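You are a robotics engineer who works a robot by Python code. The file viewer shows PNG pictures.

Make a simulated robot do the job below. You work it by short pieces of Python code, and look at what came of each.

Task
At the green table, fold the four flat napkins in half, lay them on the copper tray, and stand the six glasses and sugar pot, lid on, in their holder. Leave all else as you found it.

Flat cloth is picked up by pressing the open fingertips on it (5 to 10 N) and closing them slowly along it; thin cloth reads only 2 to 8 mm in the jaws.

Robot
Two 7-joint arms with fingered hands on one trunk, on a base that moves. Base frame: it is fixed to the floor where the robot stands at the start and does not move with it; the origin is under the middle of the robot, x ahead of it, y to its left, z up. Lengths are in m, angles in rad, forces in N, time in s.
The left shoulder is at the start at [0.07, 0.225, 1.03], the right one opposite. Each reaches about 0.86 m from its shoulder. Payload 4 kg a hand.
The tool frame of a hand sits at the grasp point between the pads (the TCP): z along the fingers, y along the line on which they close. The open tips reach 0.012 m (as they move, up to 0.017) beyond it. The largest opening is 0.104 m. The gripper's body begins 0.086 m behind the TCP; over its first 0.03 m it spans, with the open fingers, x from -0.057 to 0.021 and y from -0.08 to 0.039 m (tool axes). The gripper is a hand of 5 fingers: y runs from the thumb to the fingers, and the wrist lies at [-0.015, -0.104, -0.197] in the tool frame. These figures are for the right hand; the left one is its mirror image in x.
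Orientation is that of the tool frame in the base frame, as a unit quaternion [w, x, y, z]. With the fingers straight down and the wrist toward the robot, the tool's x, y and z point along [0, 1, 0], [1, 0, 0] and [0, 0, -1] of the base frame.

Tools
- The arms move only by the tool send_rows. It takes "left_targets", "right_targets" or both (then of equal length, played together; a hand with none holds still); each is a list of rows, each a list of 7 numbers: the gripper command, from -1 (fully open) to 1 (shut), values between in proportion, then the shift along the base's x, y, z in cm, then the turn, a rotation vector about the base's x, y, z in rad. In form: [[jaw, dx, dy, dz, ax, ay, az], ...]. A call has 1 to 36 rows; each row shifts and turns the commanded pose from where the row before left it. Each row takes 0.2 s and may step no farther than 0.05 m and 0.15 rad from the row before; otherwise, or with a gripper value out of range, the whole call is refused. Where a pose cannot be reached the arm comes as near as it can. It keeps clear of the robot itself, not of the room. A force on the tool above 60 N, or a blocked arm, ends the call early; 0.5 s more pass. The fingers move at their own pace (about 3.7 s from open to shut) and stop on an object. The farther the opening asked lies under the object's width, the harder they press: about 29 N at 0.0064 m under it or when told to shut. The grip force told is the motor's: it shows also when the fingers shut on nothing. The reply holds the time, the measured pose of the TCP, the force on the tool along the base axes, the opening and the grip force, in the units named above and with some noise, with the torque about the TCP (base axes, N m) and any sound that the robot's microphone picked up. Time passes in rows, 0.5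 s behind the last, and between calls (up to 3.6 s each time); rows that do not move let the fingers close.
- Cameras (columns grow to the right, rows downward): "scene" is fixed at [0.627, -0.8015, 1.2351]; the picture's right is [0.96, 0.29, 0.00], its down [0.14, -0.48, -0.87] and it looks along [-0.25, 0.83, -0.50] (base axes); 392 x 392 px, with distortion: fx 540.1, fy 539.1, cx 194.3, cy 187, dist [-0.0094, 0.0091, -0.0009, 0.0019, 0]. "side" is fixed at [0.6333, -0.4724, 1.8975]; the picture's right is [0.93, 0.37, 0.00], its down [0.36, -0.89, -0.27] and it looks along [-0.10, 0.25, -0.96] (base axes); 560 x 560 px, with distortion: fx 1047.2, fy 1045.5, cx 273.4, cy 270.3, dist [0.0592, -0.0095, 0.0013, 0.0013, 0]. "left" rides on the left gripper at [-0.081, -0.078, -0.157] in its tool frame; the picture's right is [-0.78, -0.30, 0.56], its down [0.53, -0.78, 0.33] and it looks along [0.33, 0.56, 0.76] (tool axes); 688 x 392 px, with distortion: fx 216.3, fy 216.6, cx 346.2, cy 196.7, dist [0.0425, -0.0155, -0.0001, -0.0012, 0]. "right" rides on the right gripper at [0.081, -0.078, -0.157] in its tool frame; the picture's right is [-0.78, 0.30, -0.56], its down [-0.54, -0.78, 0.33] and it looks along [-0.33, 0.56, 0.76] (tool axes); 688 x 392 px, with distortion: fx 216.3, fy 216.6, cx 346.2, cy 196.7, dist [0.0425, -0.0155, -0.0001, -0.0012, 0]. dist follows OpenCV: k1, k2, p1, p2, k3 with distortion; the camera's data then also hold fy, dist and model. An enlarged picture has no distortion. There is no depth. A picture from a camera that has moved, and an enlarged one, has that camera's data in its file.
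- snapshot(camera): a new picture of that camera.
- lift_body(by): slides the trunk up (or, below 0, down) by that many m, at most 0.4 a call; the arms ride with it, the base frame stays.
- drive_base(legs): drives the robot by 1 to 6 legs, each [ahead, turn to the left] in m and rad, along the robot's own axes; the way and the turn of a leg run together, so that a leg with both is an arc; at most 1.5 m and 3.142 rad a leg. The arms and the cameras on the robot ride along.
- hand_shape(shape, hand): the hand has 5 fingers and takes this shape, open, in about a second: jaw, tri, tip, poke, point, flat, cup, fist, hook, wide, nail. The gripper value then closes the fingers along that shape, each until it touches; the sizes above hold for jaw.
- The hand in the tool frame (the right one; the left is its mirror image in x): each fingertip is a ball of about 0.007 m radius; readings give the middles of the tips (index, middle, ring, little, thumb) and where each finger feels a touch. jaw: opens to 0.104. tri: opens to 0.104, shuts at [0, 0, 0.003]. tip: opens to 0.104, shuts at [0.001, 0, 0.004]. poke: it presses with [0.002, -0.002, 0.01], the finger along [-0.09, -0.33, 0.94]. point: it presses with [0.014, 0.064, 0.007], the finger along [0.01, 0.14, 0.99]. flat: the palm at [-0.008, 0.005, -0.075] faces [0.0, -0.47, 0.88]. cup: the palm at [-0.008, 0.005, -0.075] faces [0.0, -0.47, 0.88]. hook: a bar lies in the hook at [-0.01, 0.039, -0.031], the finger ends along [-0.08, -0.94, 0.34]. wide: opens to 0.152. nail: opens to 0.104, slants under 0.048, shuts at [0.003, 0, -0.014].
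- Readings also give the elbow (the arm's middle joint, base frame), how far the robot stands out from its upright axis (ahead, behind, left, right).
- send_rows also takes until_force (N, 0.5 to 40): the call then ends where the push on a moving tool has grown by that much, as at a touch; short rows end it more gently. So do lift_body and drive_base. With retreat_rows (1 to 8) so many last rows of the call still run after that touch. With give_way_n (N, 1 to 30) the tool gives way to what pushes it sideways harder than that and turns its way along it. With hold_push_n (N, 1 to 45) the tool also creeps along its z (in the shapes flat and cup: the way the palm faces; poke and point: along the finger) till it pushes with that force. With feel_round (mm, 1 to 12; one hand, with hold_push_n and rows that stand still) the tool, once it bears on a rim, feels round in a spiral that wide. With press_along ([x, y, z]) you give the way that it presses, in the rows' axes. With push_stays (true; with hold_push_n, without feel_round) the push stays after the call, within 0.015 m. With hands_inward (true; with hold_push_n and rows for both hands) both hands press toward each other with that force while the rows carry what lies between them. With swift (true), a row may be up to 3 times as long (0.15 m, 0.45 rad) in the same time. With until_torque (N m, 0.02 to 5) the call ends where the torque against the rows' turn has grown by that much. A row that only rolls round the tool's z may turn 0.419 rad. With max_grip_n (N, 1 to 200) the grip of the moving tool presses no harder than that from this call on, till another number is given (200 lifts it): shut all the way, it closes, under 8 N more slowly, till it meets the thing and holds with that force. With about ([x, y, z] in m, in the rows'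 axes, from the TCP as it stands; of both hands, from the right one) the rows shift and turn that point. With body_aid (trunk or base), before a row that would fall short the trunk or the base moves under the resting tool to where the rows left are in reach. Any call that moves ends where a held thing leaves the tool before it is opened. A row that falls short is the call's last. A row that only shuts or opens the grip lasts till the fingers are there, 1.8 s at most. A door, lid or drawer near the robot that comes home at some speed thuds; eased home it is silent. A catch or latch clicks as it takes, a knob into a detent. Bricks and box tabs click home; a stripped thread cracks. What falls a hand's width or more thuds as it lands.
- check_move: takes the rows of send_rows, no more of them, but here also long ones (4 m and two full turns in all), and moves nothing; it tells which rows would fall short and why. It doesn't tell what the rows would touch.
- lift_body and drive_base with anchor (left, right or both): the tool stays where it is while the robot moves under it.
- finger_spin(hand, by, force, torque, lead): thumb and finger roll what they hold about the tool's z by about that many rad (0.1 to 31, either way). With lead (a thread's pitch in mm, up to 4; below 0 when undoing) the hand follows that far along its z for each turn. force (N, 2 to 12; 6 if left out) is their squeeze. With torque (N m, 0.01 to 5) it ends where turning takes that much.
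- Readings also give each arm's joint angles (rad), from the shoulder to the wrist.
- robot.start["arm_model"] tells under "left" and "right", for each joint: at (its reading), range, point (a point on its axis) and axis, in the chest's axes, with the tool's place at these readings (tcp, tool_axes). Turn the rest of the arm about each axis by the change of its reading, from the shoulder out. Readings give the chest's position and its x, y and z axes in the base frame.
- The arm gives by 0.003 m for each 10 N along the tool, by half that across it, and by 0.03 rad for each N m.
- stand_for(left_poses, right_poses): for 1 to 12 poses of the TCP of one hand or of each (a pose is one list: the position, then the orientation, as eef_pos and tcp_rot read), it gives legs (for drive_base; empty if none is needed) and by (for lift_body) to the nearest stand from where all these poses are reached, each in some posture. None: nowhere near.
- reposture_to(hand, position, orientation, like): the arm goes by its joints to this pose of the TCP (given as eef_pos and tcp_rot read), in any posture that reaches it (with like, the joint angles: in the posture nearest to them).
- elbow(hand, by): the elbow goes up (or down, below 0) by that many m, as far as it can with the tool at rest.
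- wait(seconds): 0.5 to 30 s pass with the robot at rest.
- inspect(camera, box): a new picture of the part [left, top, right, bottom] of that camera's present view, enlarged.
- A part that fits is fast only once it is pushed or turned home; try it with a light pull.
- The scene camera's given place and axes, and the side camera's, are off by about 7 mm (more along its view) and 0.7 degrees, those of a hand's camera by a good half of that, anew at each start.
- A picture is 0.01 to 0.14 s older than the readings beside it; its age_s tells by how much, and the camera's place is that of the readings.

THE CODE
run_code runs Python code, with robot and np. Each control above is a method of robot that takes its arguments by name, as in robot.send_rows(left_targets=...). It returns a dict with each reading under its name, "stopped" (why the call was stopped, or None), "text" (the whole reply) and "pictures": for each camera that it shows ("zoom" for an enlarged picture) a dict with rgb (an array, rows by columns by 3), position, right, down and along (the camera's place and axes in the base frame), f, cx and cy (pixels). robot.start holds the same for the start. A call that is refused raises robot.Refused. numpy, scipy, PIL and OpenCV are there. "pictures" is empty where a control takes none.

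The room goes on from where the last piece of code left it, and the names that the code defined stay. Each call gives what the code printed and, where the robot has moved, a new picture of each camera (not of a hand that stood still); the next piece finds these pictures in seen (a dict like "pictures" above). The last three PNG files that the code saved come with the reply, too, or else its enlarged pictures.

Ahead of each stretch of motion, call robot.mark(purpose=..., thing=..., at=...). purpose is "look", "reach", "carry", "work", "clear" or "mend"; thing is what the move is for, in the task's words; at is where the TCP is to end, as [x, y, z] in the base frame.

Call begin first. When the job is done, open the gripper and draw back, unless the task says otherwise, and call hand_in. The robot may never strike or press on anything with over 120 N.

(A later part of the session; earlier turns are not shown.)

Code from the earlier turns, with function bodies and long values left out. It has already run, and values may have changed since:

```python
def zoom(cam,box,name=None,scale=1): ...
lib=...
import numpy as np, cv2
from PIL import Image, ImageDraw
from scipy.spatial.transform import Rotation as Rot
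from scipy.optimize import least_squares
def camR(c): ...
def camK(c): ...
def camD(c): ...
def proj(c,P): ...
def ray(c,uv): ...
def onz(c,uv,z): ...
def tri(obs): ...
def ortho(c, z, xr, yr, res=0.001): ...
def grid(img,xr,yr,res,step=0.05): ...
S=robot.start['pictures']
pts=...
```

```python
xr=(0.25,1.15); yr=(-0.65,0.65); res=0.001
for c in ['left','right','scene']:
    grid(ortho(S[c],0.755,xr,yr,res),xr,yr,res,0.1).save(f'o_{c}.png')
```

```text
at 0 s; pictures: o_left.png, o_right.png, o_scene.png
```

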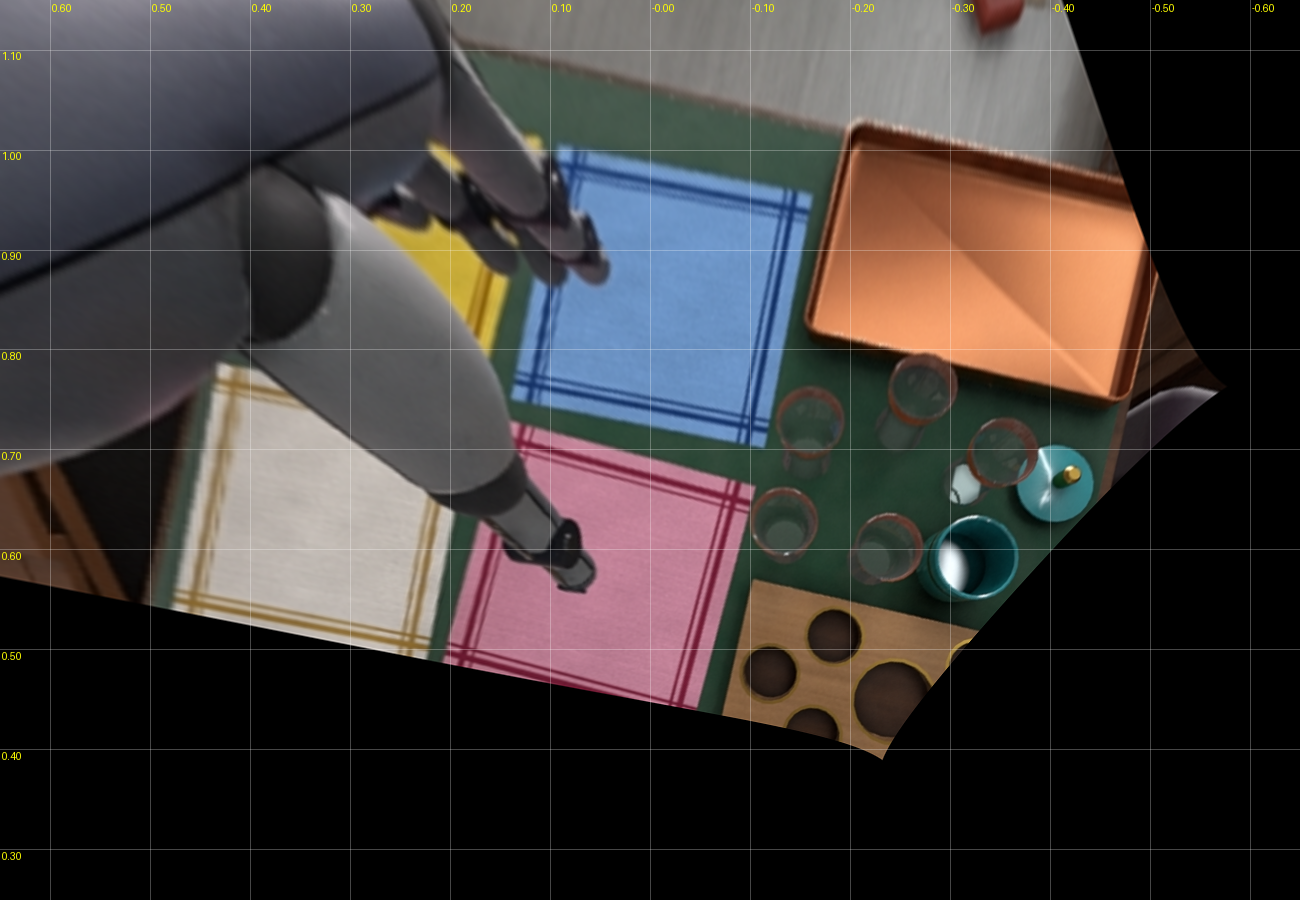

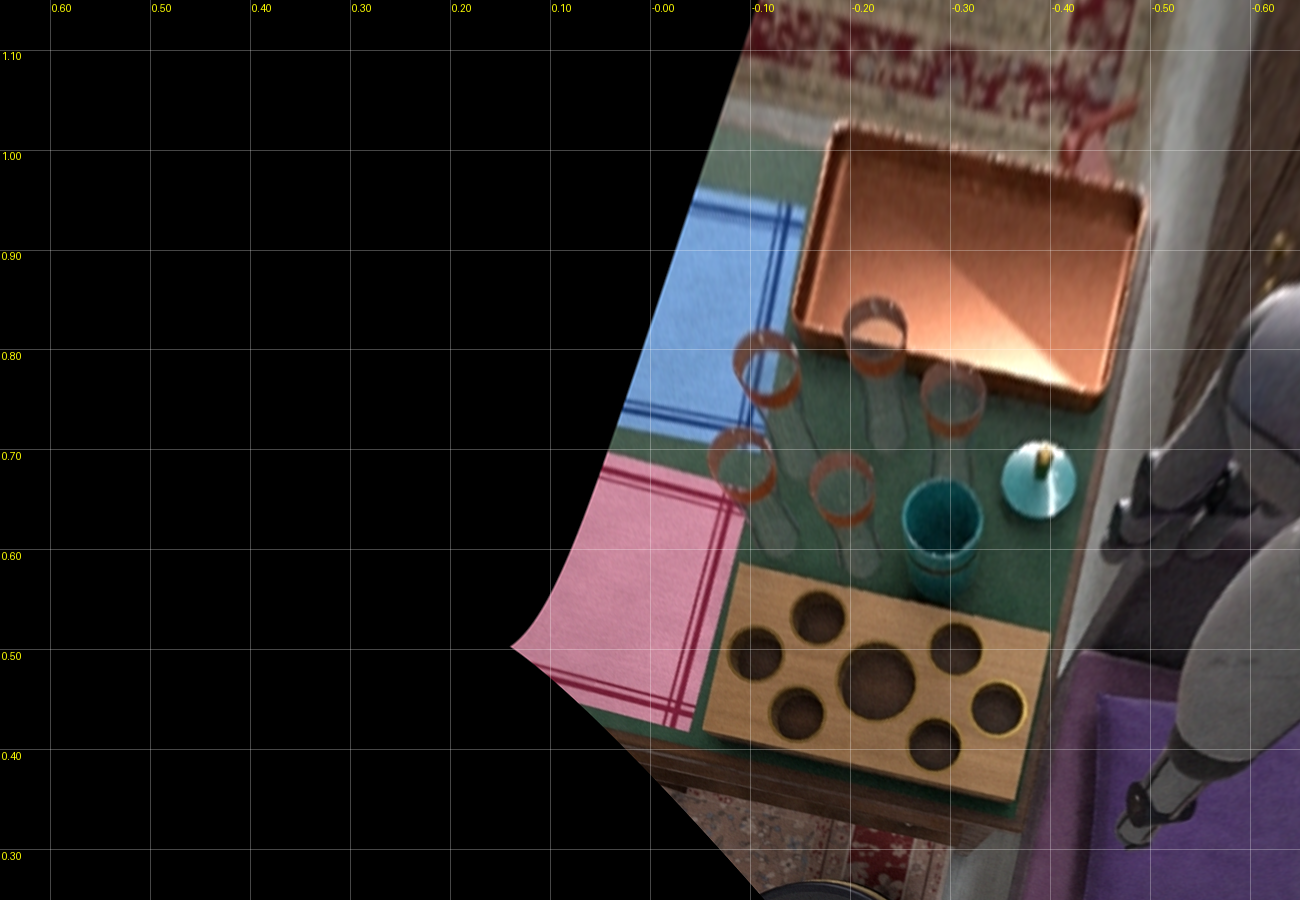

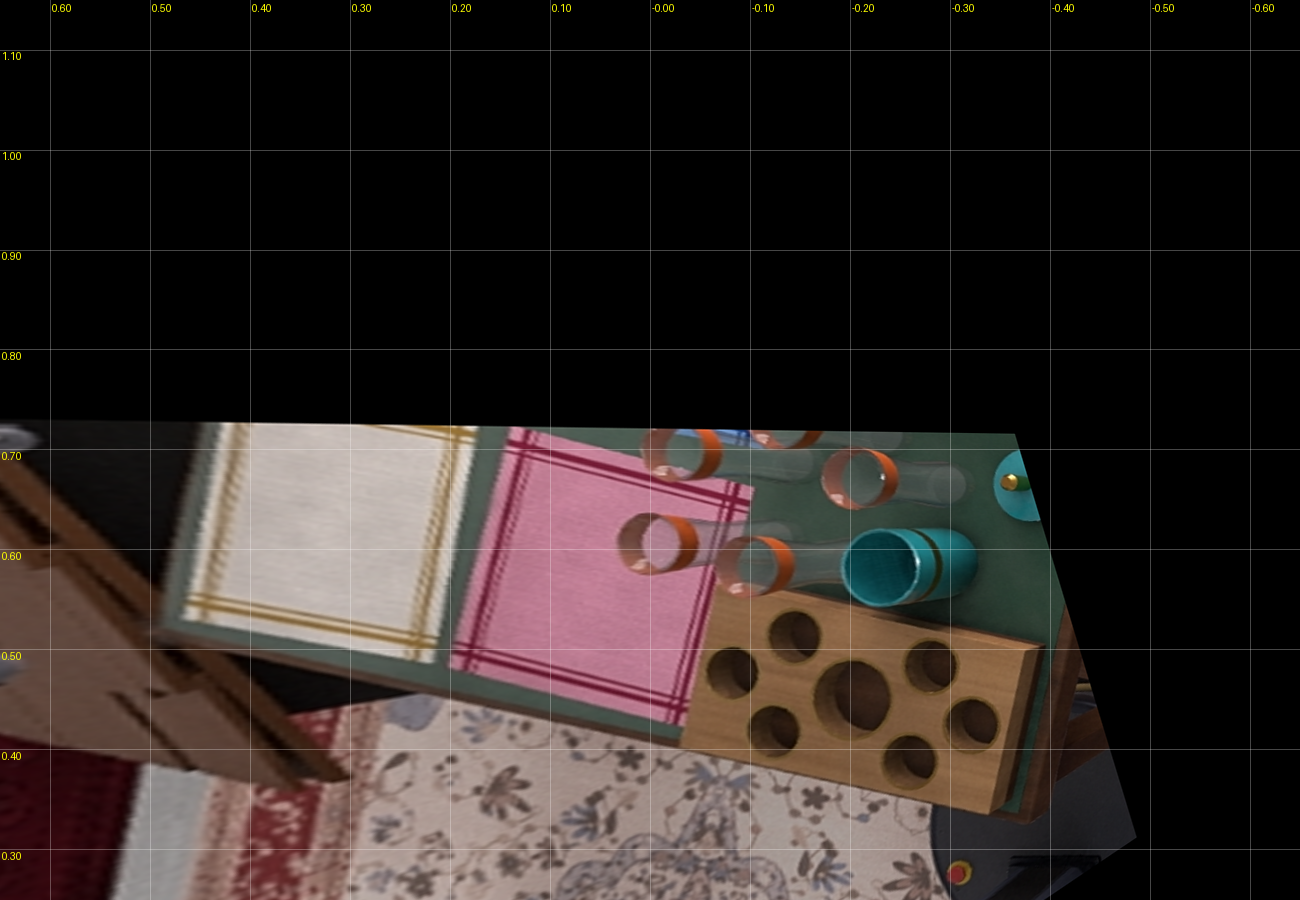

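```python
z1=zoom('scene',[200,0,392,192],'z1.png',2.5)
z2=zoom('left',[60,100,330,270],'z2.png',2)
z3=zoom('left',[120,250,340,392],'z3.png',2)
```

```text
at 0 s; pictures: z1.png, z2.png, z3.png
```

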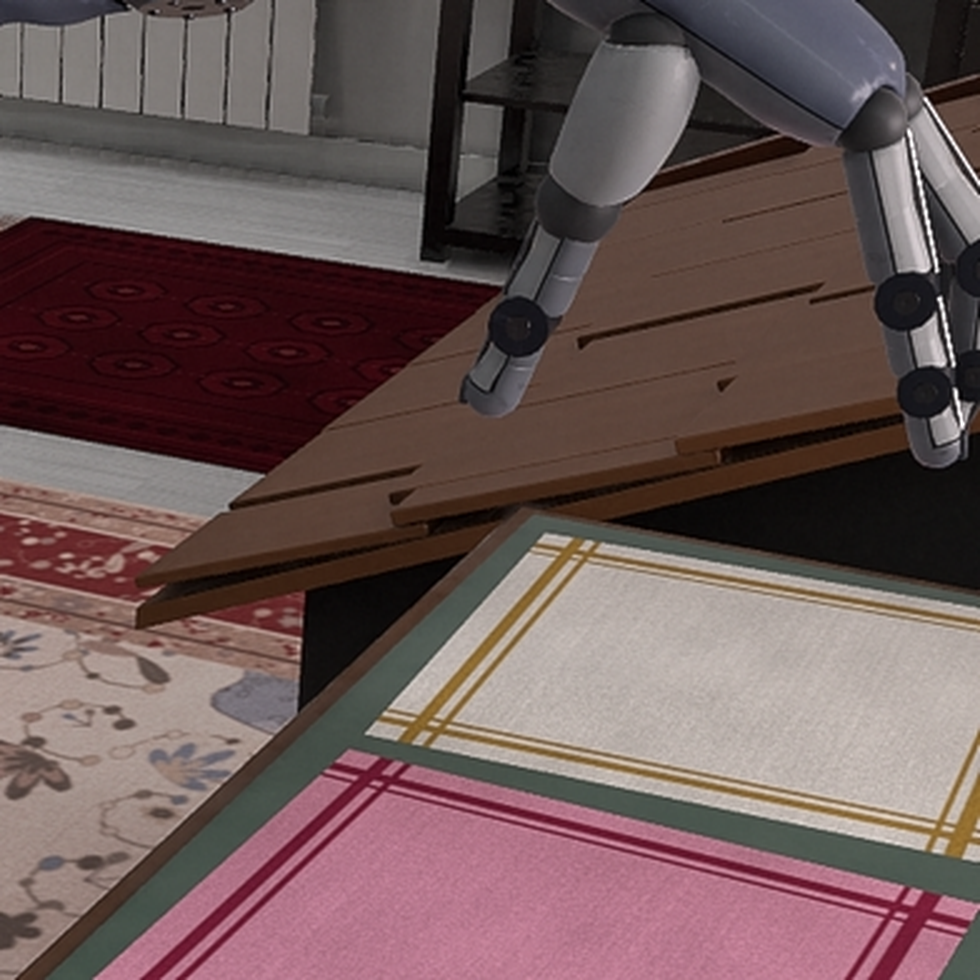

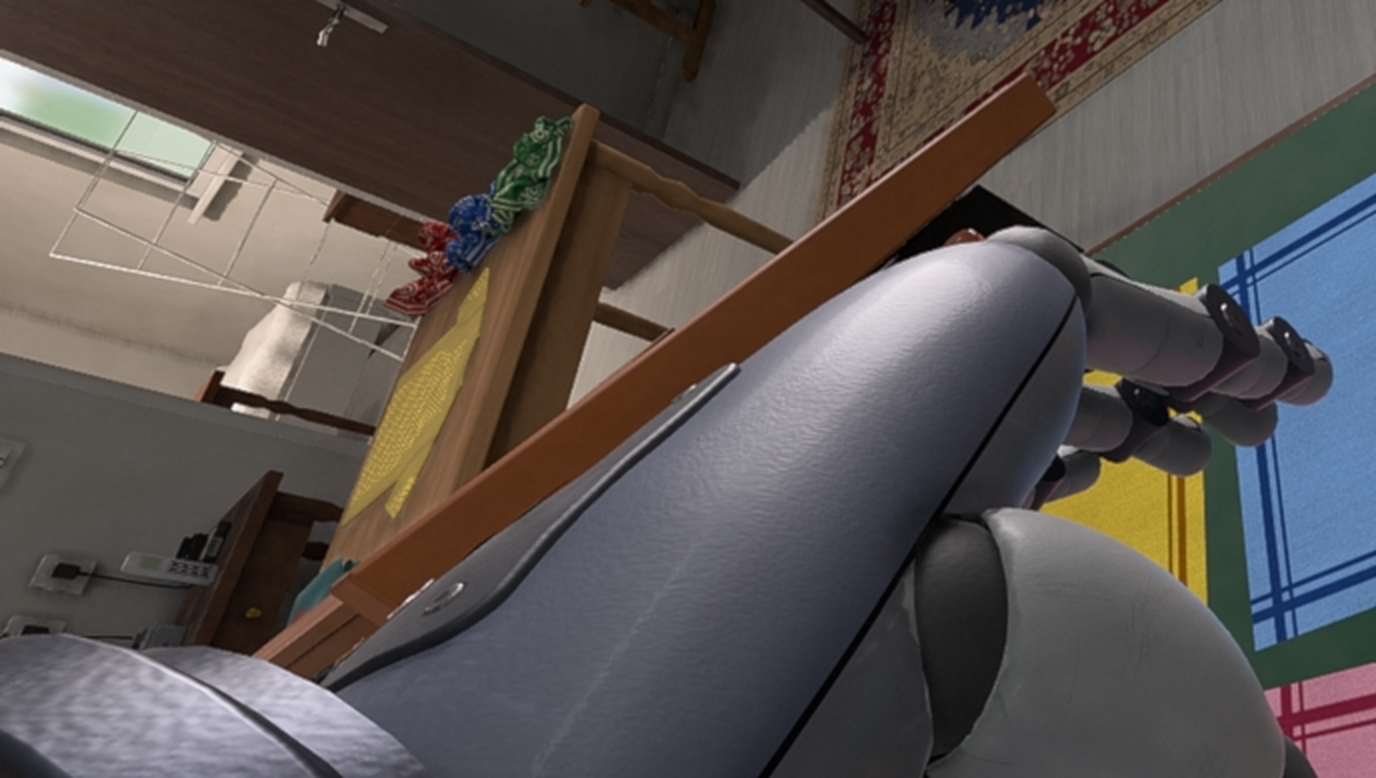

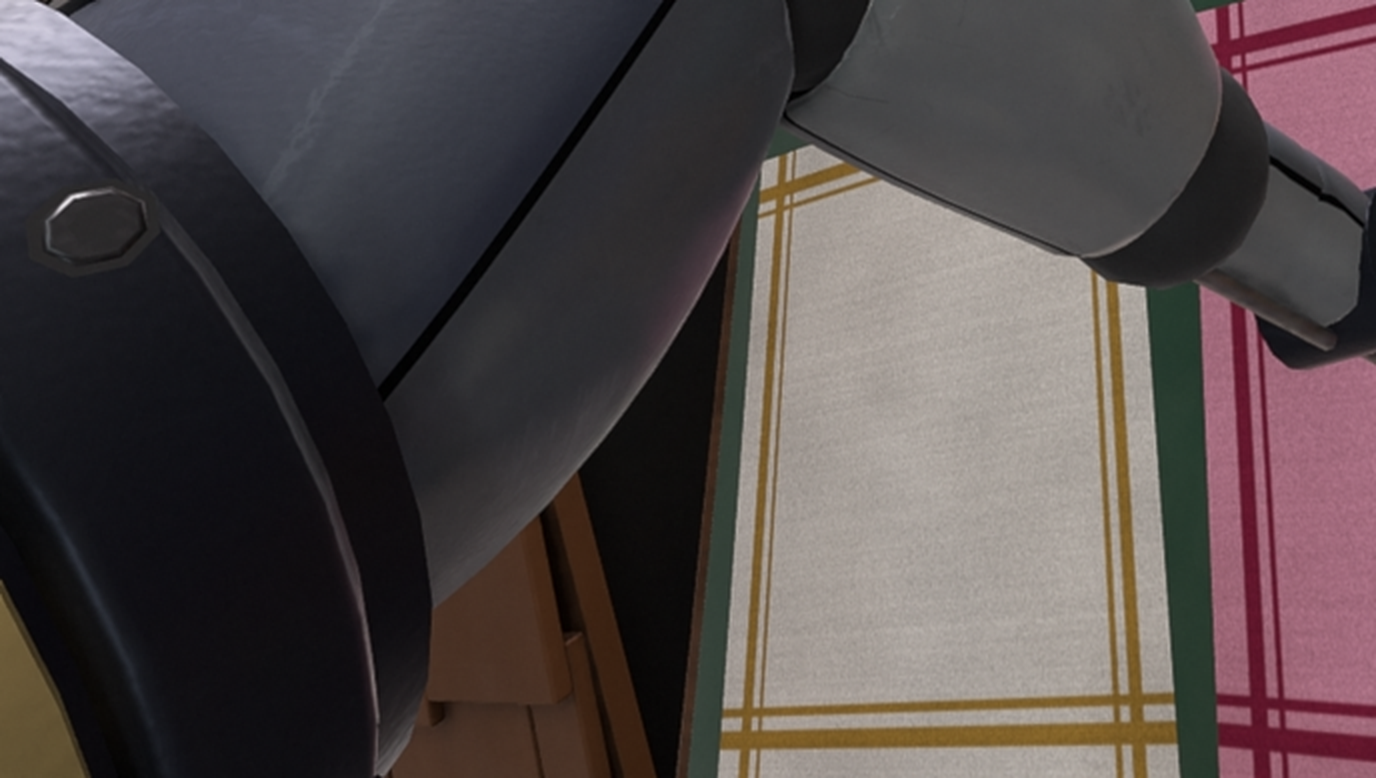

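```python
z1=zoom('left',[240,125,330,185],'z1.png',2)
for zz in (0.755,0.835):
    print(onz(z1,[(265,150)],zz))
```

```text
[[1.1913 0.2421 0.755 ]]
[[1.0595 0.1661 0.835 ]]
at 0 s; pictures: z1.png
```

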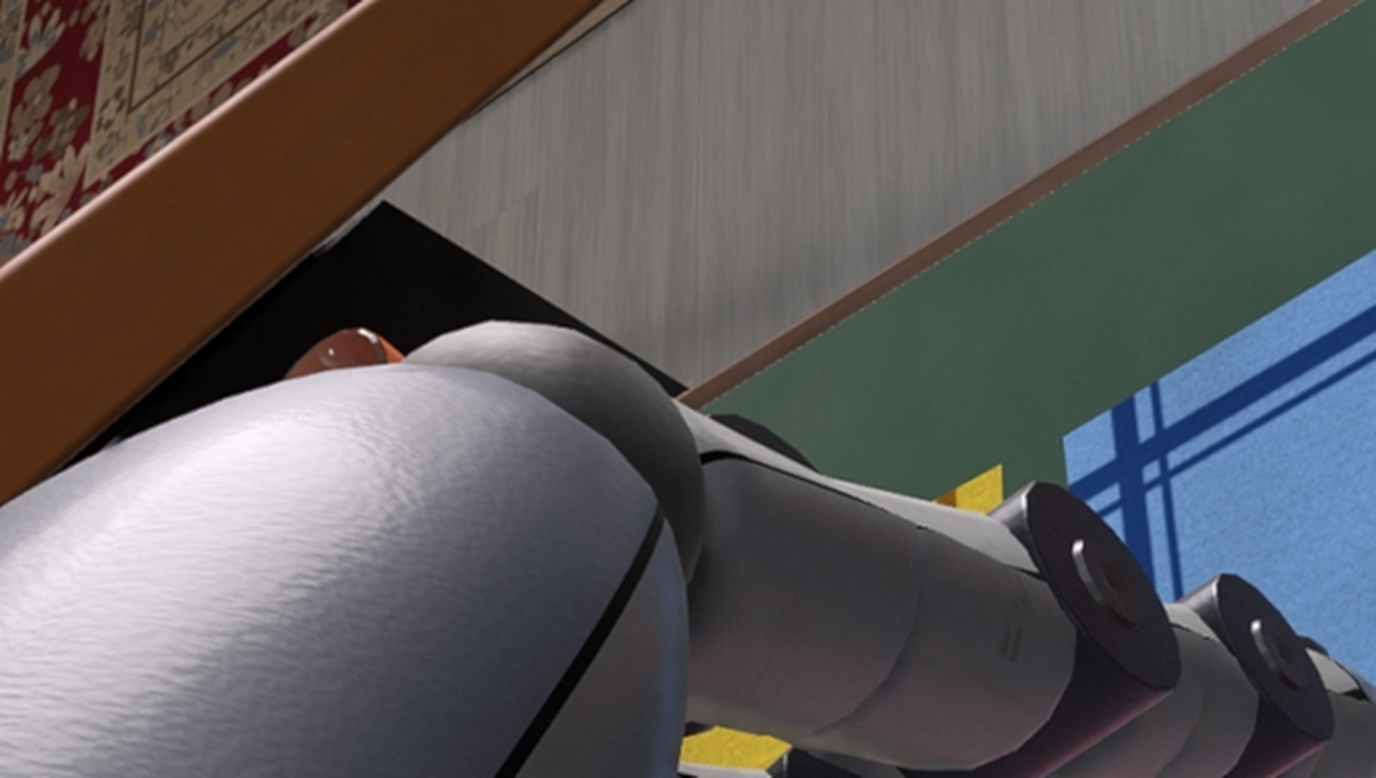

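```python
for zz in (0.755,0.835):
    print(onz(z1,[(180,165)],zz))
# napkin corners from the left camera
zt=0.755
zl=zoom('left',[300,100,450,260],'z1.png',2)
print(zl['rgb'].shape)
for c in ['side']:
    grid(ortho(S[c],0.755,(0.25,0.95),(-0.55,0.25),0.0007),(0.25,0.95),(-0.55,0.25),0.0007,0.1).save('o_side.png')
```

```text
[[1.2417 0.3112 0.755 ]]
[[1.0999 0.2214 0.835 ]]
(389, 688, 3)
at 0 s; pictures: z1.png, o_side.png
```

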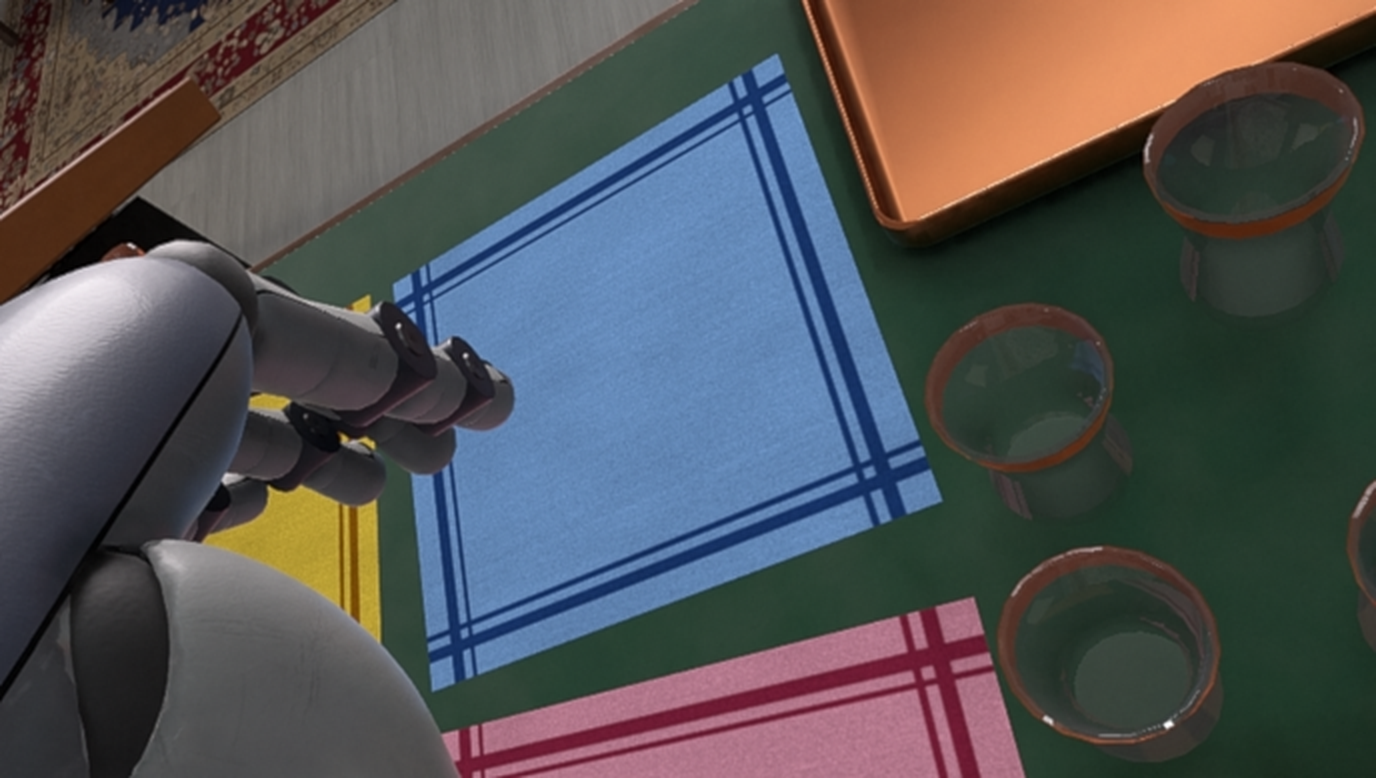

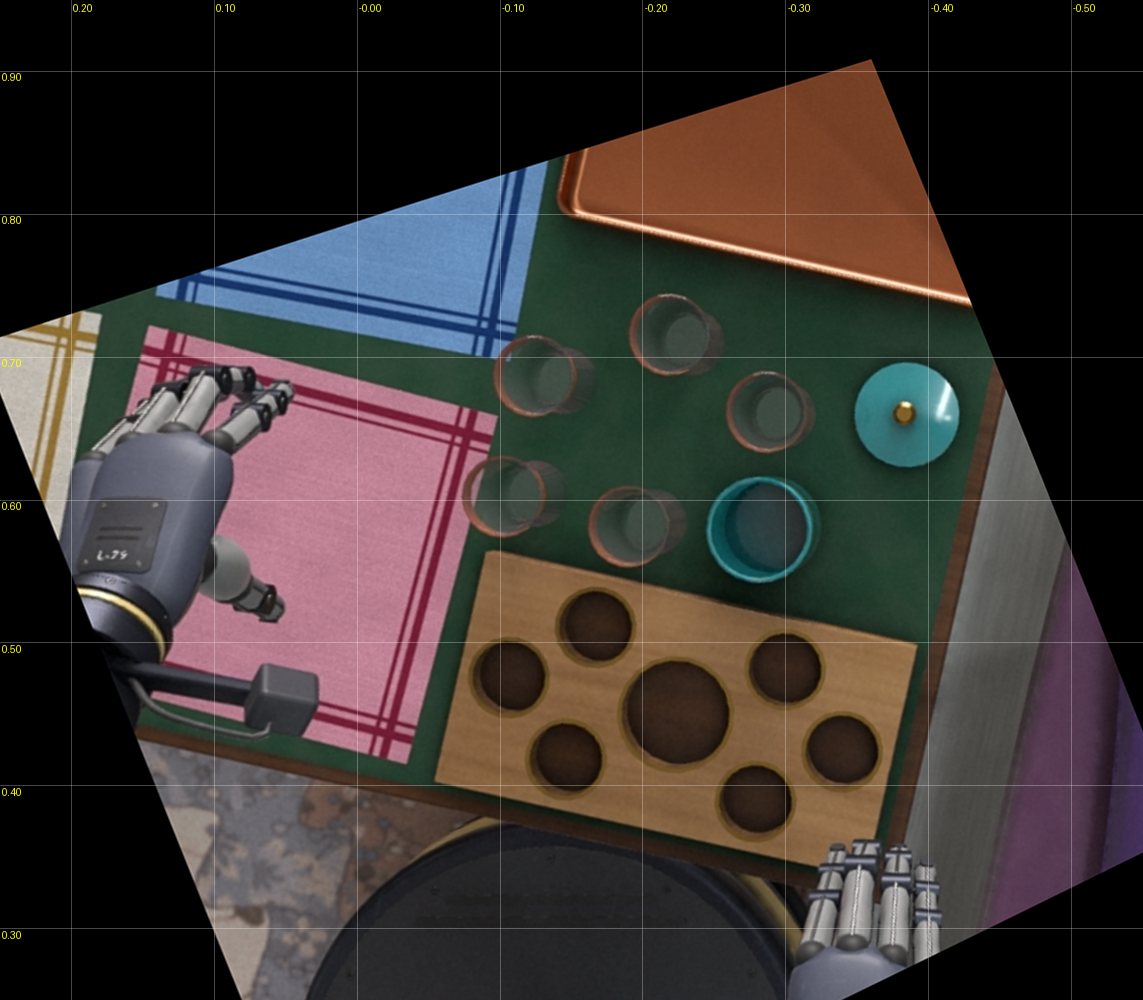

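```python
print(tri([(S['side'],(32,20)),(S['scene'],(53,283))]))
z1=zoom('scene',[0,0,200,392],'z1.png',2.5)
z2=zoom('right',[0,60,320,392],'z2.png',2)
z3=zoom('side',[0,0,250,330],'z3.png',1.6)
```

```text
(array([-0.0957,  0.2155,  0.2428]), [0.0012889897012656765, 0.0012889897012656746])
at 0 s; pictures: z1.png, z2.png, z3.png
```

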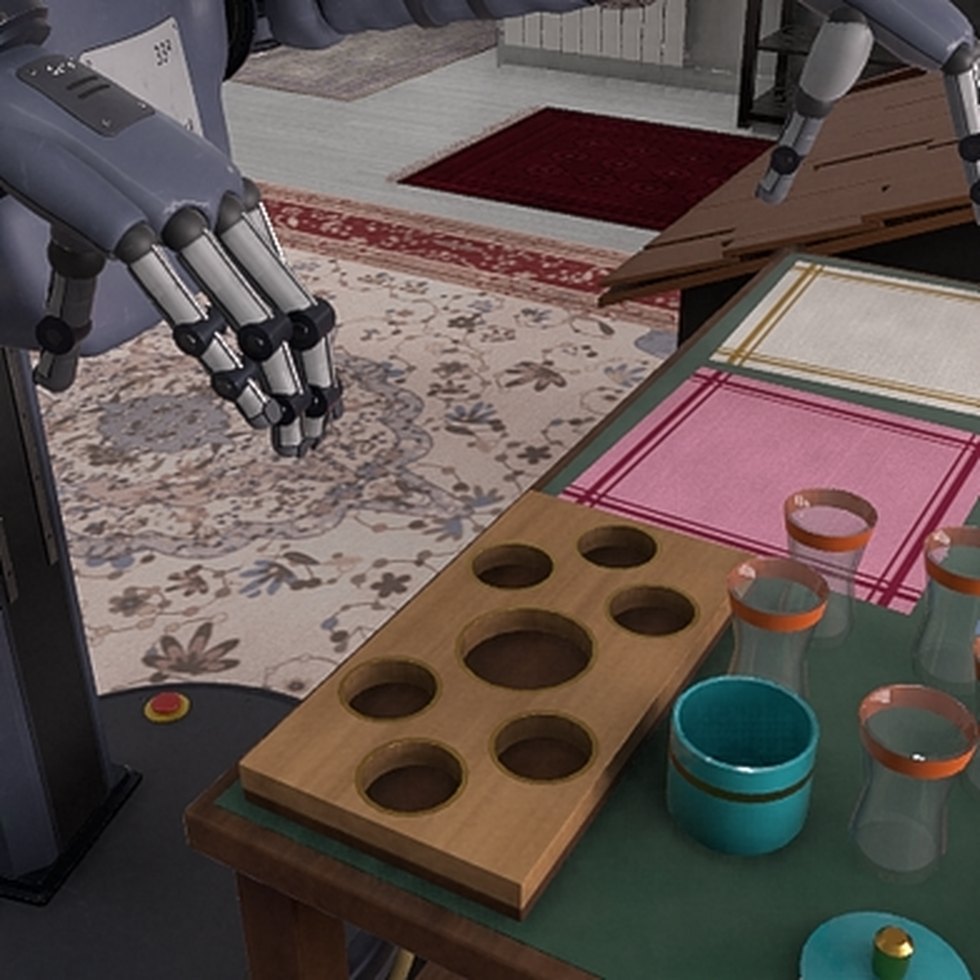

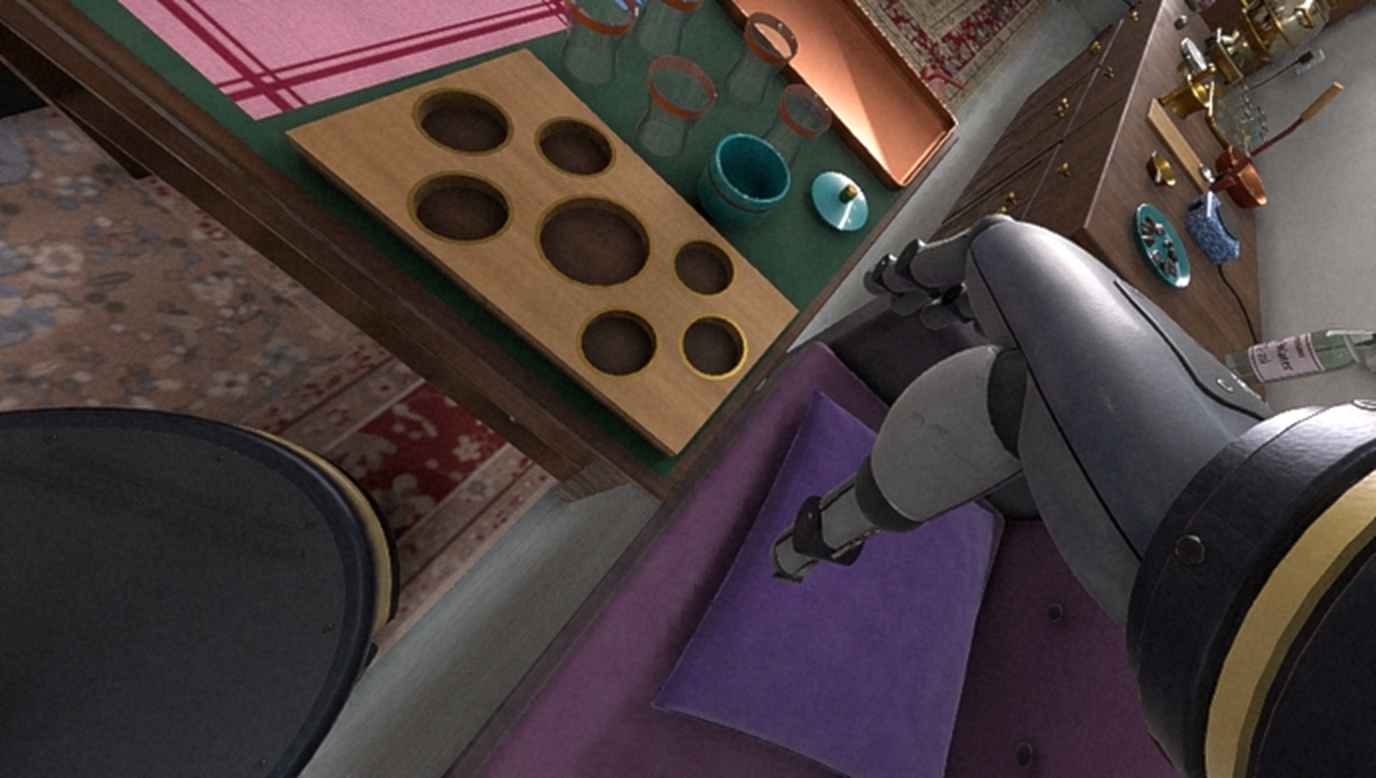

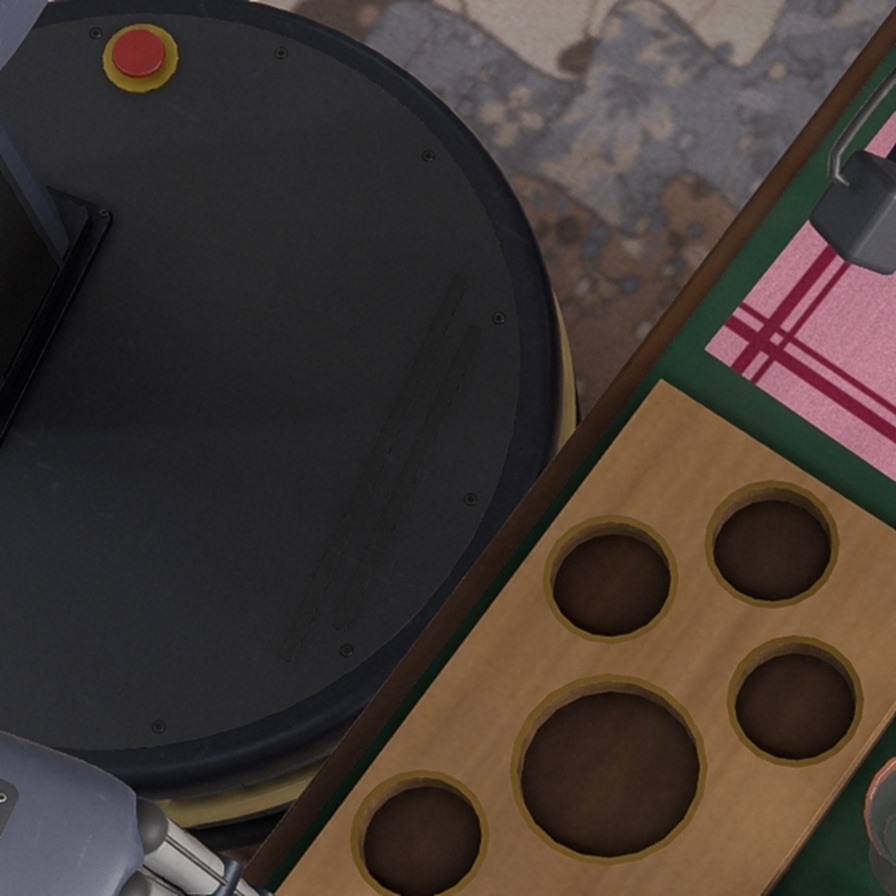

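```python
zs=zoom('scene',[200,0,392,192]); zl=zoom('left',[120,250,340,392]); zl2=zoom('left',[60,100,330,270])
def plane(c,a,b):
    d=ray(c,[a,b]); n=np.cross(d[0],d[1]); n/=np.linalg.norm(n); return n,n@np.array(c['position'])
n1,d1=plane(zs,(138/2.5,625/2.5),(975/2.5,425/2.5))
n2,d2=plane(zl,(580/2,475/2),(652/2,775/2))
dirv=np.cross(n1,n2); dirv/=np.linalg.norm(dirv); print(dirv)
for x in (0.3,0.4,0.6,0.8,0.9):
    print(np.linalg.solve(np.array([n1,n2,[1,0,0]]),[d1,d2,x]))
# eave corner on that line
p=np.array(zs['position']); d=ray(zs,[(138/2.5,625/2.5)])[0]; print('eave',p+d*(d2-n2@p)/(n2@d))
# torso bottom
zs2=zoom('scene',[0,0,200,392])
for uv in [(100,355),(165,320),(225,130),(245,60)]:
    p=np.array(zs2['position']); d=ray(zs2,[np.array(uv)/2.5])[0]
    print(uv,[p+d*(y-p[1])/d[1] for y in (-0.1,0,0.1)])

lib2='''
AM=robot.start['arm_model']
def fk(side,q,full=False):
    m=AM[side]; R=np.eye(3); t=np.zeros(3); pts=[]; axs=[]
    for i in range(7):
        p=np.array(m['point'][i]); a=np.array(m['axis'][i]); a=a/np.linalg.norm(a)
        pts.append(R@p+t); axs.append(R@a)
        Ri=Rot.from_rotvec(a*(q[i]-m['at'][i])).as_matrix()
        t=R@(p-Ri@p)+t; R=R@Ri
    P=R@np.array(m['tcp'])+t; A=R@np.array(m['tool_axes']).T
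    return (P,A,np.array(pts),np.array(axs)) if full else (P,A)
def ik(side,P,A,q0,margin=0.08,w=0.002):
    rg=np.array(AM[side]['range']); q0=np.clip(q0,rg[:,0]+margin+1e-4,rg[:,1]-margin-1e-4)
    def f(q):
        p,a=fk(side,q); return np.r_[p-P,0.3*Rot.from_matrix(a@A.T).as_rotvec(),w*(q-q0)]
    def J(q):
        p,a,pts,axs=fk(side,q,True); return np.r_[np.cross(axs,p-pts).T,0.3*axs.T,w*np.eye(7)]
    s=least_squares(f,q0,jac=J,bounds=(rg[:,0]+margin,rg[:,1]-margin),max_nfev=60)
    return s.x,np.linalg.norm(s.fun[:6])
def Rz(a): return Rot.from_rotvec([0,0,a]).as_matrix()
DOWN=np.array([[0,1,0],[1,0,0],[0,0,-1.]]).T
def ori(yaw,tilt=0,roll=0):
    # yaw about z; tilt>0: fingers point ahead; roll>0: wrist leans to the right (-y)
    return Rz(yaw)@Rot.from_rotvec([0,-tilt,0]).as_matrix()@Rot.from_rotvec([roll,0,0]).as_matrix()@DOWN
def q2m(q): return Rot.from_quat([q[1],q[2],q[3],q[0]]).as_matrix()
def m2q(M):
    q=Rot.from_matrix(M).as_quat(); return [float(q[3]),float(q[0]),float(q[1]),float(q[2])]
def ikw(side,P,A,base,zc,q0):
    R=Rz(base[2]); return ik(side,R.T@(np.array(P)-[base[0],base[1],zc]),R.T@A,np.array(q0))
'''
open('lib2.py','w').write(lib2); exec(lib2)
for s in ('left','right'):
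    P,A,pts,axs=fk(s,AM[s]['at'],True); print(s,P,pts, np.linalg.norm(pts[3]-pts[1]),np.linalg.norm(pts[5]-pts[3]))
```

```text
[ 0.8665 -0.2694  0.4202]
[0.3    0.6511 0.6042]
[0.4    0.62   0.6527]
[0.6    0.5579 0.7497]
[0.8    0.4957 0.8467]
[0.9    0.4646 0.8952]
eave [0.2911 0.6539 0.5999]
(100, 355) [array([ 0.1245, -0.1   ,  0.8519]), array([0.0528, 0.    , 0.7973]), array([-0.0188,  0.1   ,  0.7427])]
(165, 320) [array([ 0.1779, -0.1   ,  0.8841]), array([0.1139, 0.    , 0.834 ]), array([0.0499, 0.1   , 0.784 ])]
(225, 130) [array([ 0.2364, -0.1   ,  1.0128]), array([0.1807, 0.    , 0.9811]), array([0.125 , 0.1   , 0.9494])]
(245, 60) [array([ 0.254 , -0.1   ,  1.0545]), array([0.2009, 0.    , 1.0287]), array([0.1477, 0.1   , 1.003 ])]
left [ 0.6075 -0.0575 -0.0394] [[ 0.0699  0.1552 -0.0049]
 [ 0.0699  0.2252 -0.005 ]
 [ 0.1679  0.231   0.0073]
 [ 0.397   0.2257  0.0429]
 [ 0.4439  0.1441  0.0801]
 [ 0.5033 -0.0425  0.1579]
 [ 0.5363 -0.0425  0.114 ]] 0.3305889744077984 0.3105735500650369
right [ 0.3499 -0.3753 -0.0407] [[ 0.0699 -0.1548 -0.0049]
 [ 0.0699 -0.2248 -0.0049]
 [ 0.0276 -0.2982  0.0465]
 [-0.053  -0.4746  0.1735]
 [ 0.0466 -0.4574  0.1766]
 [ 0.2455 -0.3903  0.1565]
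 [ 0.2786 -0.3903  0.1126]] 0.3306524005659115 0.31064085372017636
at 0 s; pictures: 020_zoom.png, 021_zoom.png, 022_zoom.png
```

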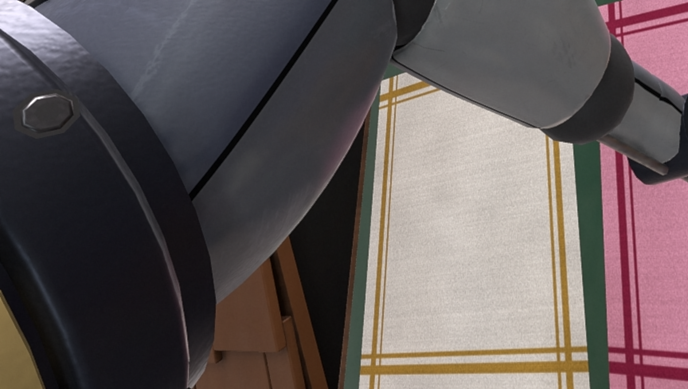

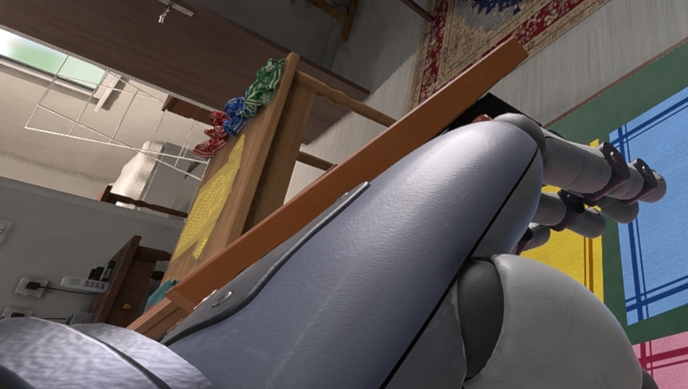

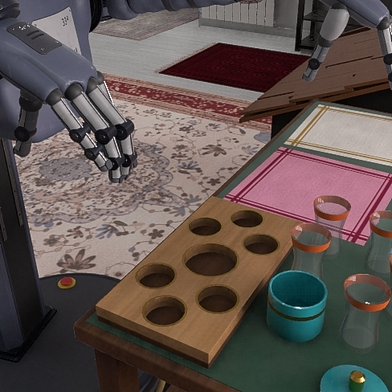

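```python
nap={'pink':(0.569,0.054,-14.6),'white':(0.634,0.322,-10),'blue':(0.851,-0.01,-10.6),'yellow':(0.915,0.26,-11)}
def pair(cx,cy,a,z,d=0.105,tilt=0,roll=0.1,du=0):
    a=np.radians(a); u=np.array([np.cos(a),np.sin(a),0]); v=np.array([-np.sin(a),np.cos(a),0]); c=np.array([cx,cy,z])+du*u
    return {'left':(c+d*v,ori(a,tilt,-roll)),'right':(c-d*v,ori(a,tilt,roll))}
qL=np.array(AM['left']['at']); 
seedsL=[qL,np.array([0.9,0.9,-0.9,1.6,1.2,-1.0,0.3]),np.array([1.2,0.6,-1.0,1.2,1.0,-1.2,0.5])]
qR=np.array(AM['right']['at'])
print(fk('right',qL)[0],fk('left',qR)[0])
def best(side,P,A,base,zc):
    b=None
    for s in [qL,qR]:
        q,e=ikw(side,P,A,base,zc,s)
        if b is None or e<b[1]-1e-4: b=(q,e)
    return b
def wr(side,P,A,base,zc):
    R=Rz(base[2]); sh=np.array([base[0],base[1],zc])+R@np.array([0.07,0.225 if side=='left' else -0.225,-0.005])
    w=P+A@np.array([0.015 if side=='left' else -0.015,-0.104,-0.197]); return np.linalg.norm(w-sh)
for base in [(0,0,0),(0.2,0,0),(0.25,0,0),(0.25,0,-0.2),(0.3,0,0),(0.3,0,-0.2),(0.3,0,0.1),(0.33,0,0)]:
    print(base)
    out=[]
    for n,(cx,cy,a) in list(nap.items()):
        pp=pair(cx,cy,a,0.765); out.append(n+' '+' '.join('%.2f/%.3f'%(wr(s,*pp[s],base,1.035),best(s,*pp[s],base,1.035)[1]) for s in pp))
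    for n,du,z,t in [('trayfar',0.07,0.9,0.35),('traynear',-0.06,0.775,0.35)]:
        pp=pair(0.868,-0.32,-12,z,tilt=t,du=du); out.append(n+' '+' '.join('%.2f/%.3f'%(wr(s,*pp[s],base,1.035),best(s,*pp[s],base,1.035)[1]) for s in pp))
    print('   ',' | '.join(out))
```

```text
[ 0.6076  0.0579 -0.0393] [ 0.3498  0.3756 -0.0409]
(0, 0, 0)
    pink 0.44/0.000 0.41/0.000 | white 0.55/0.000 0.62/0.018 | blue 0.71/0.061 0.66/0.019 | yellow 0.80/0.131 0.81/0.146 | trayfar 0.83/0.177 0.71/0.060 | traynear 0.72/0.075 0.59/0.000
(0.2, 0, 0)
    pink 0.24/0.014 0.25/0.012 | white 0.39/0.000 0.49/0.000 | blue 0.52/0.000 0.47/0.000 | yellow 0.61/0.000 0.64/0.012 | trayfar 0.66/0.035 0.52/0.000 | traynear 0.56/0.000 0.41/0.000
(0.25, 0, 0)
    pink 0.20/0.055 0.22/0.037 | white 0.35/0.000 0.47/0.010 | blue 0.47/0.000 0.42/0.000 | yellow 0.56/0.000 0.60/0.000 | trayfar 0.62/0.008 0.48/0.000 | traynear 0.52/0.000 0.37/0.000
(0.25, 0, -0.2)
    pink 0.16/0.090 0.25/0.009 | white 0.34/0.000 0.50/0.057 | blue 0.42/0.000 0.47/0.000 | yellow 0.53/0.000 0.64/0.049 | trayfar 0.58/0.000 0.51/0.000 | traynear 0.48/0.000 0.40/0.000
(0.3, 0, 0)
    pink 0.15/0.096 0.19/0.055 | white 0.32/0.000 0.45/0.026 | blue 0.42/0.000 0.37/0.000 | yellow 0.51/0.000 0.56/0.000 | trayfar 0.58/0.000 0.43/0.000 | traynear 0.49/0.000 0.33/0.000
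(0.3, 0, -0.2)
    pink 0.11/0.128 0.22/0.033 | white 0.31/0.000 0.48/0.065 | blue 0.37/0.000 0.42/0.000 | yellow 0.48/0.000 0.60/0.030 | trayfar 0.54/0.000 0.47/0.000 | traynear 0.45/0.000 0.36/0.000
(0.3, 0, 0.1)
    pink 0.17/0.077 0.18/0.067 | white 0.33/0.000 0.44/0.006 | blue 0.44/0.000 0.35/0.000 | yellow 0.53/0.000 0.54/0.000 | trayfar 0.60/0.020 0.42/0.000 | traynear 0.51/0.000 0.32/0.000
(0.33, 0, 0)
    pink 0.13/0.120 0.19/0.060 | white 0.30/0.000 0.45/0.038 | blue 0.39/0.000 0.34/0.000 | yellow 0.48/0.000 0.54/0.000 | trayfar 0.56/0.000 0.41/0.000 | traynear 0.47/0.000 0.31/0.000
at 0 s; pictures: none, as the robot has not moved
```

```python
st=robot.start
cur={s:(np.array(st[s+'_eef_pos']),q2m(st[s+'_tcp_rot'])) for s in('left','right')}
def row(a,b,j):
    return [float(j)]+list(map(float,(b[0]-a[0])*100))+list(map(float,Rot.from_matrix(b[1]@a[1].T).as_rotvec()))
for d in (0.105,0.11):
  for roll in (0,0.05,0.1,0.15):
    p1=pair(*nap['pink'],0.95,d=d+0.03,roll=roll); p2=pair(*nap['pink'],0.765,d=d,roll=roll)
    r=robot.check_move(left_targets=[row(cur['left'],p1['left'],0),row(p1['left'],p2['left'],0)],right_targets=[row(cur['right'],p1['right'],0),row(p1['right'],p2['right'],0)])
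    print(d,roll,r['text'])
print(r.keys())
```

```text
0.105 0 every row is in reach
left fingertips at the last pose, as now bent (base frame): [[0.65, 0.135, 0.761], [0.655, 0.152, 0.76], [0.66, 0.168, 0.764], [0.661, 0.183, 0.783], [0.538, 0.171, 0.762]]
right fingertips at the last pose, as now bent (base frame): [[0.6, -0.056, 0.761], [0.597, -0.073, 0.76], [0.592, -0.089, 0.764], [0.587, -0.103, 0.783], [0.485, -0.033, 0.762]]
0.105 0.05 every row is in reach
left fingertips at the last pose, as now bent (base frame): [[0.65, 0.135, 0.761], [0.655, 0.151, 0.76], [0.66, 0.168, 0.763], [0.661, 0.184, 0.781], [0.538, 0.171, 0.762]]
right fingertips at the last pose, as now bent (base frame): [[0.6, -0.056, 0.761], [0.597, -0.073, 0.759], [0.592, -0.089, 0.762], [0.587, -0.104, 0.781], [0.485, -0.032, 0.762]]
0.105 0.1 every row is in reach
left fingertips at the last pose, as now bent (base frame): [[0.65, 0.135, 0.762], [0.655, 0.151, 0.759], [0.66, 0.168, 0.761], [0.662, 0.185, 0.779], [0.538, 0.17, 0.762]]
right fingertips at the last pose, as now bent (base frame): [[0.6, -0.056, 0.761], [0.597, -0.072, 0.759], [0.592, -0.089, 0.761], [0.586, -0.105, 0.778], [0.485, -0.032, 0.762]]
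0.105 0.15 every row is in reach
left fingertips at the last pose, as now bent (base frame): [[0.65, 0.135, 0.762], [0.655, 0.151, 0.759], [0.66, 0.168, 0.76], [0.662, 0.185, 0.777], [0.538, 0.17, 0.762]]
right fingertips at the last pose, as now bent (base frame): [[0.6, -0.056, 0.762], [0.597, -0.072, 0.758], [0.593, -0.089, 0.76], [0.586, -0.106, 0.776], [0.485, -0.032, 0.762]]
0.11 0 every row is in reach
left fingertips at the last pose, as now bent (base frame): [[0.651, 0.14, 0.761], [0.656, 0.157, 0.76], [0.662, 0.173, 0.764], [0.662, 0.188, 0.783], [0.539, 0.176, 0.762]]
right fingertips at the last pose, as now bent (base frame): [[0.599, -0.061, 0.761], [0.595, -0.078, 0.76], [0.591, -0.094, 0.764], [0.585, -0.108, 0.783], [0.484, -0.037, 0.762]]
0.11 0.05 every row is in reach
left fingertips at the last pose, as now bent (base frame): [[0.651, 0.14, 0.761], [0.656, 0.156, 0.76], [0.662, 0.173, 0.763], [0.663, 0.189, 0.781], [0.539, 0.175, 0.762]]
right fingertips at the last pose, as now bent (base frame): [[0.599, -0.061, 0.761], [0.595, -0.078, 0.759], [0.591, -0.094, 0.762], [0.585, -0.109, 0.781], [0.484, -0.037, 0.762]]
0.11 0.1 every row is in reach
left fingertips at the last pose, as now bent (base frame): [[0.651, 0.14, 0.762], [0.656, 0.156, 0.759], [0.662, 0.173, 0.761], [0.663, 0.19, 0.779], [0.539, 0.175, 0.762]]
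right fingertips at the last pose, as now bent (base frame): [[0.599, -0.061, 0.761], [0.596, -0.077, 0.759], [0.591, -0.094, 0.761], [0.585, -0.11, 0.778], [0.484, -0.037, 0.762]]
0.11 0.15 every row is in reach
left fingertips at the last pose, as now bent (base frame): [[0.651, 0.14, 0.762], [0.656, 0.156, 0.759], [0.661, 0.172, 0.76], [0.663, 0.19, 0.777], [0.539, 0.175, 0.762]]
right fingertips at the last pose, as now bent (base frame): [[0.599, -0.061, 0.762], [0.596, -0.077, 0.758], [0.591, -0.094, 0.76], [0.585, -0.111, 0.776], [0.484, -0.037, 0.762]]
dict_keys(['stopped', 'text', 'every row is in reach', 'left fingertips at the last pose, as now bent (base frame)', 'right fingertips at the last pose, as now bent (base frame)', 'pictures'])
at 0 s; pictures: scene, side
```

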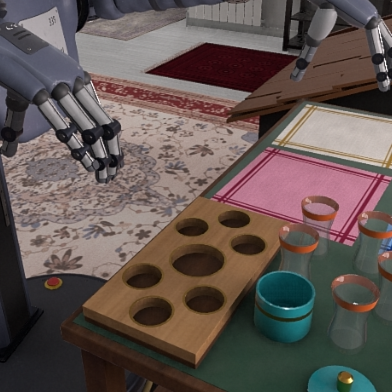

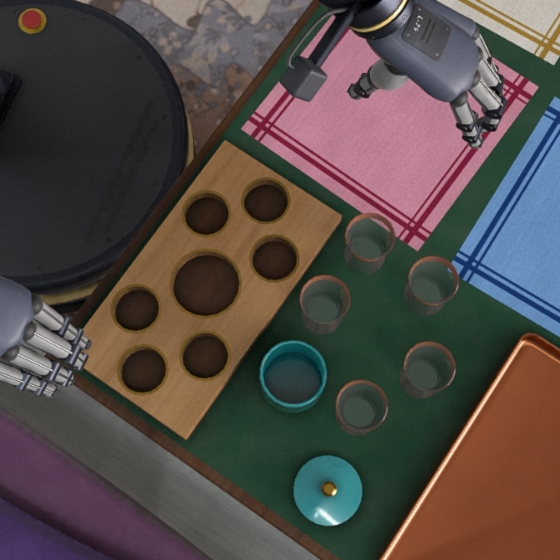

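```python
for d in (0.1,0.095,0.09,0.08,0.06):
  for roll in (0,0.1):
    p1=pair(*nap['pink'],0.95,d=d+0.04,roll=roll); p2=pair(*nap['pink'],0.765,d=d,roll=roll)
    r=robot.check_move(left_targets=[row(cur['left'],p1['left'],0),row(p1['left'],p2['left'],0)],right_targets=[row(cur['right'],p1['right'],0),row(p1['right'],p2['right'],0)])
    print(d,roll,r['text'].split('left fingertips')[0][:300])
z1=zoom('side',[260,0,520,170],'z1.png',2)
z2=zoom('scene',[0,20,160,200],'z2.png',2.5)
z3=zoom('side',[0,270,130,400],'z3.png',1.5)
```

```text
0.1 0 every row is in reach

0.1 0.1 every row is in reach

0.095 0 every row is in reach

0.095 0.1 every row is in reach

0.09 0 every row is in reach

0.09 0.1 every row is in reach

0.08 0 every row is in reach

0.08 0.1 every row is in reach

0.06 0 every row is in reach

0.06 0.1 every row is in reach
at 0 s; pictures: scene, side, z1.png, z2.png, z3.png
```

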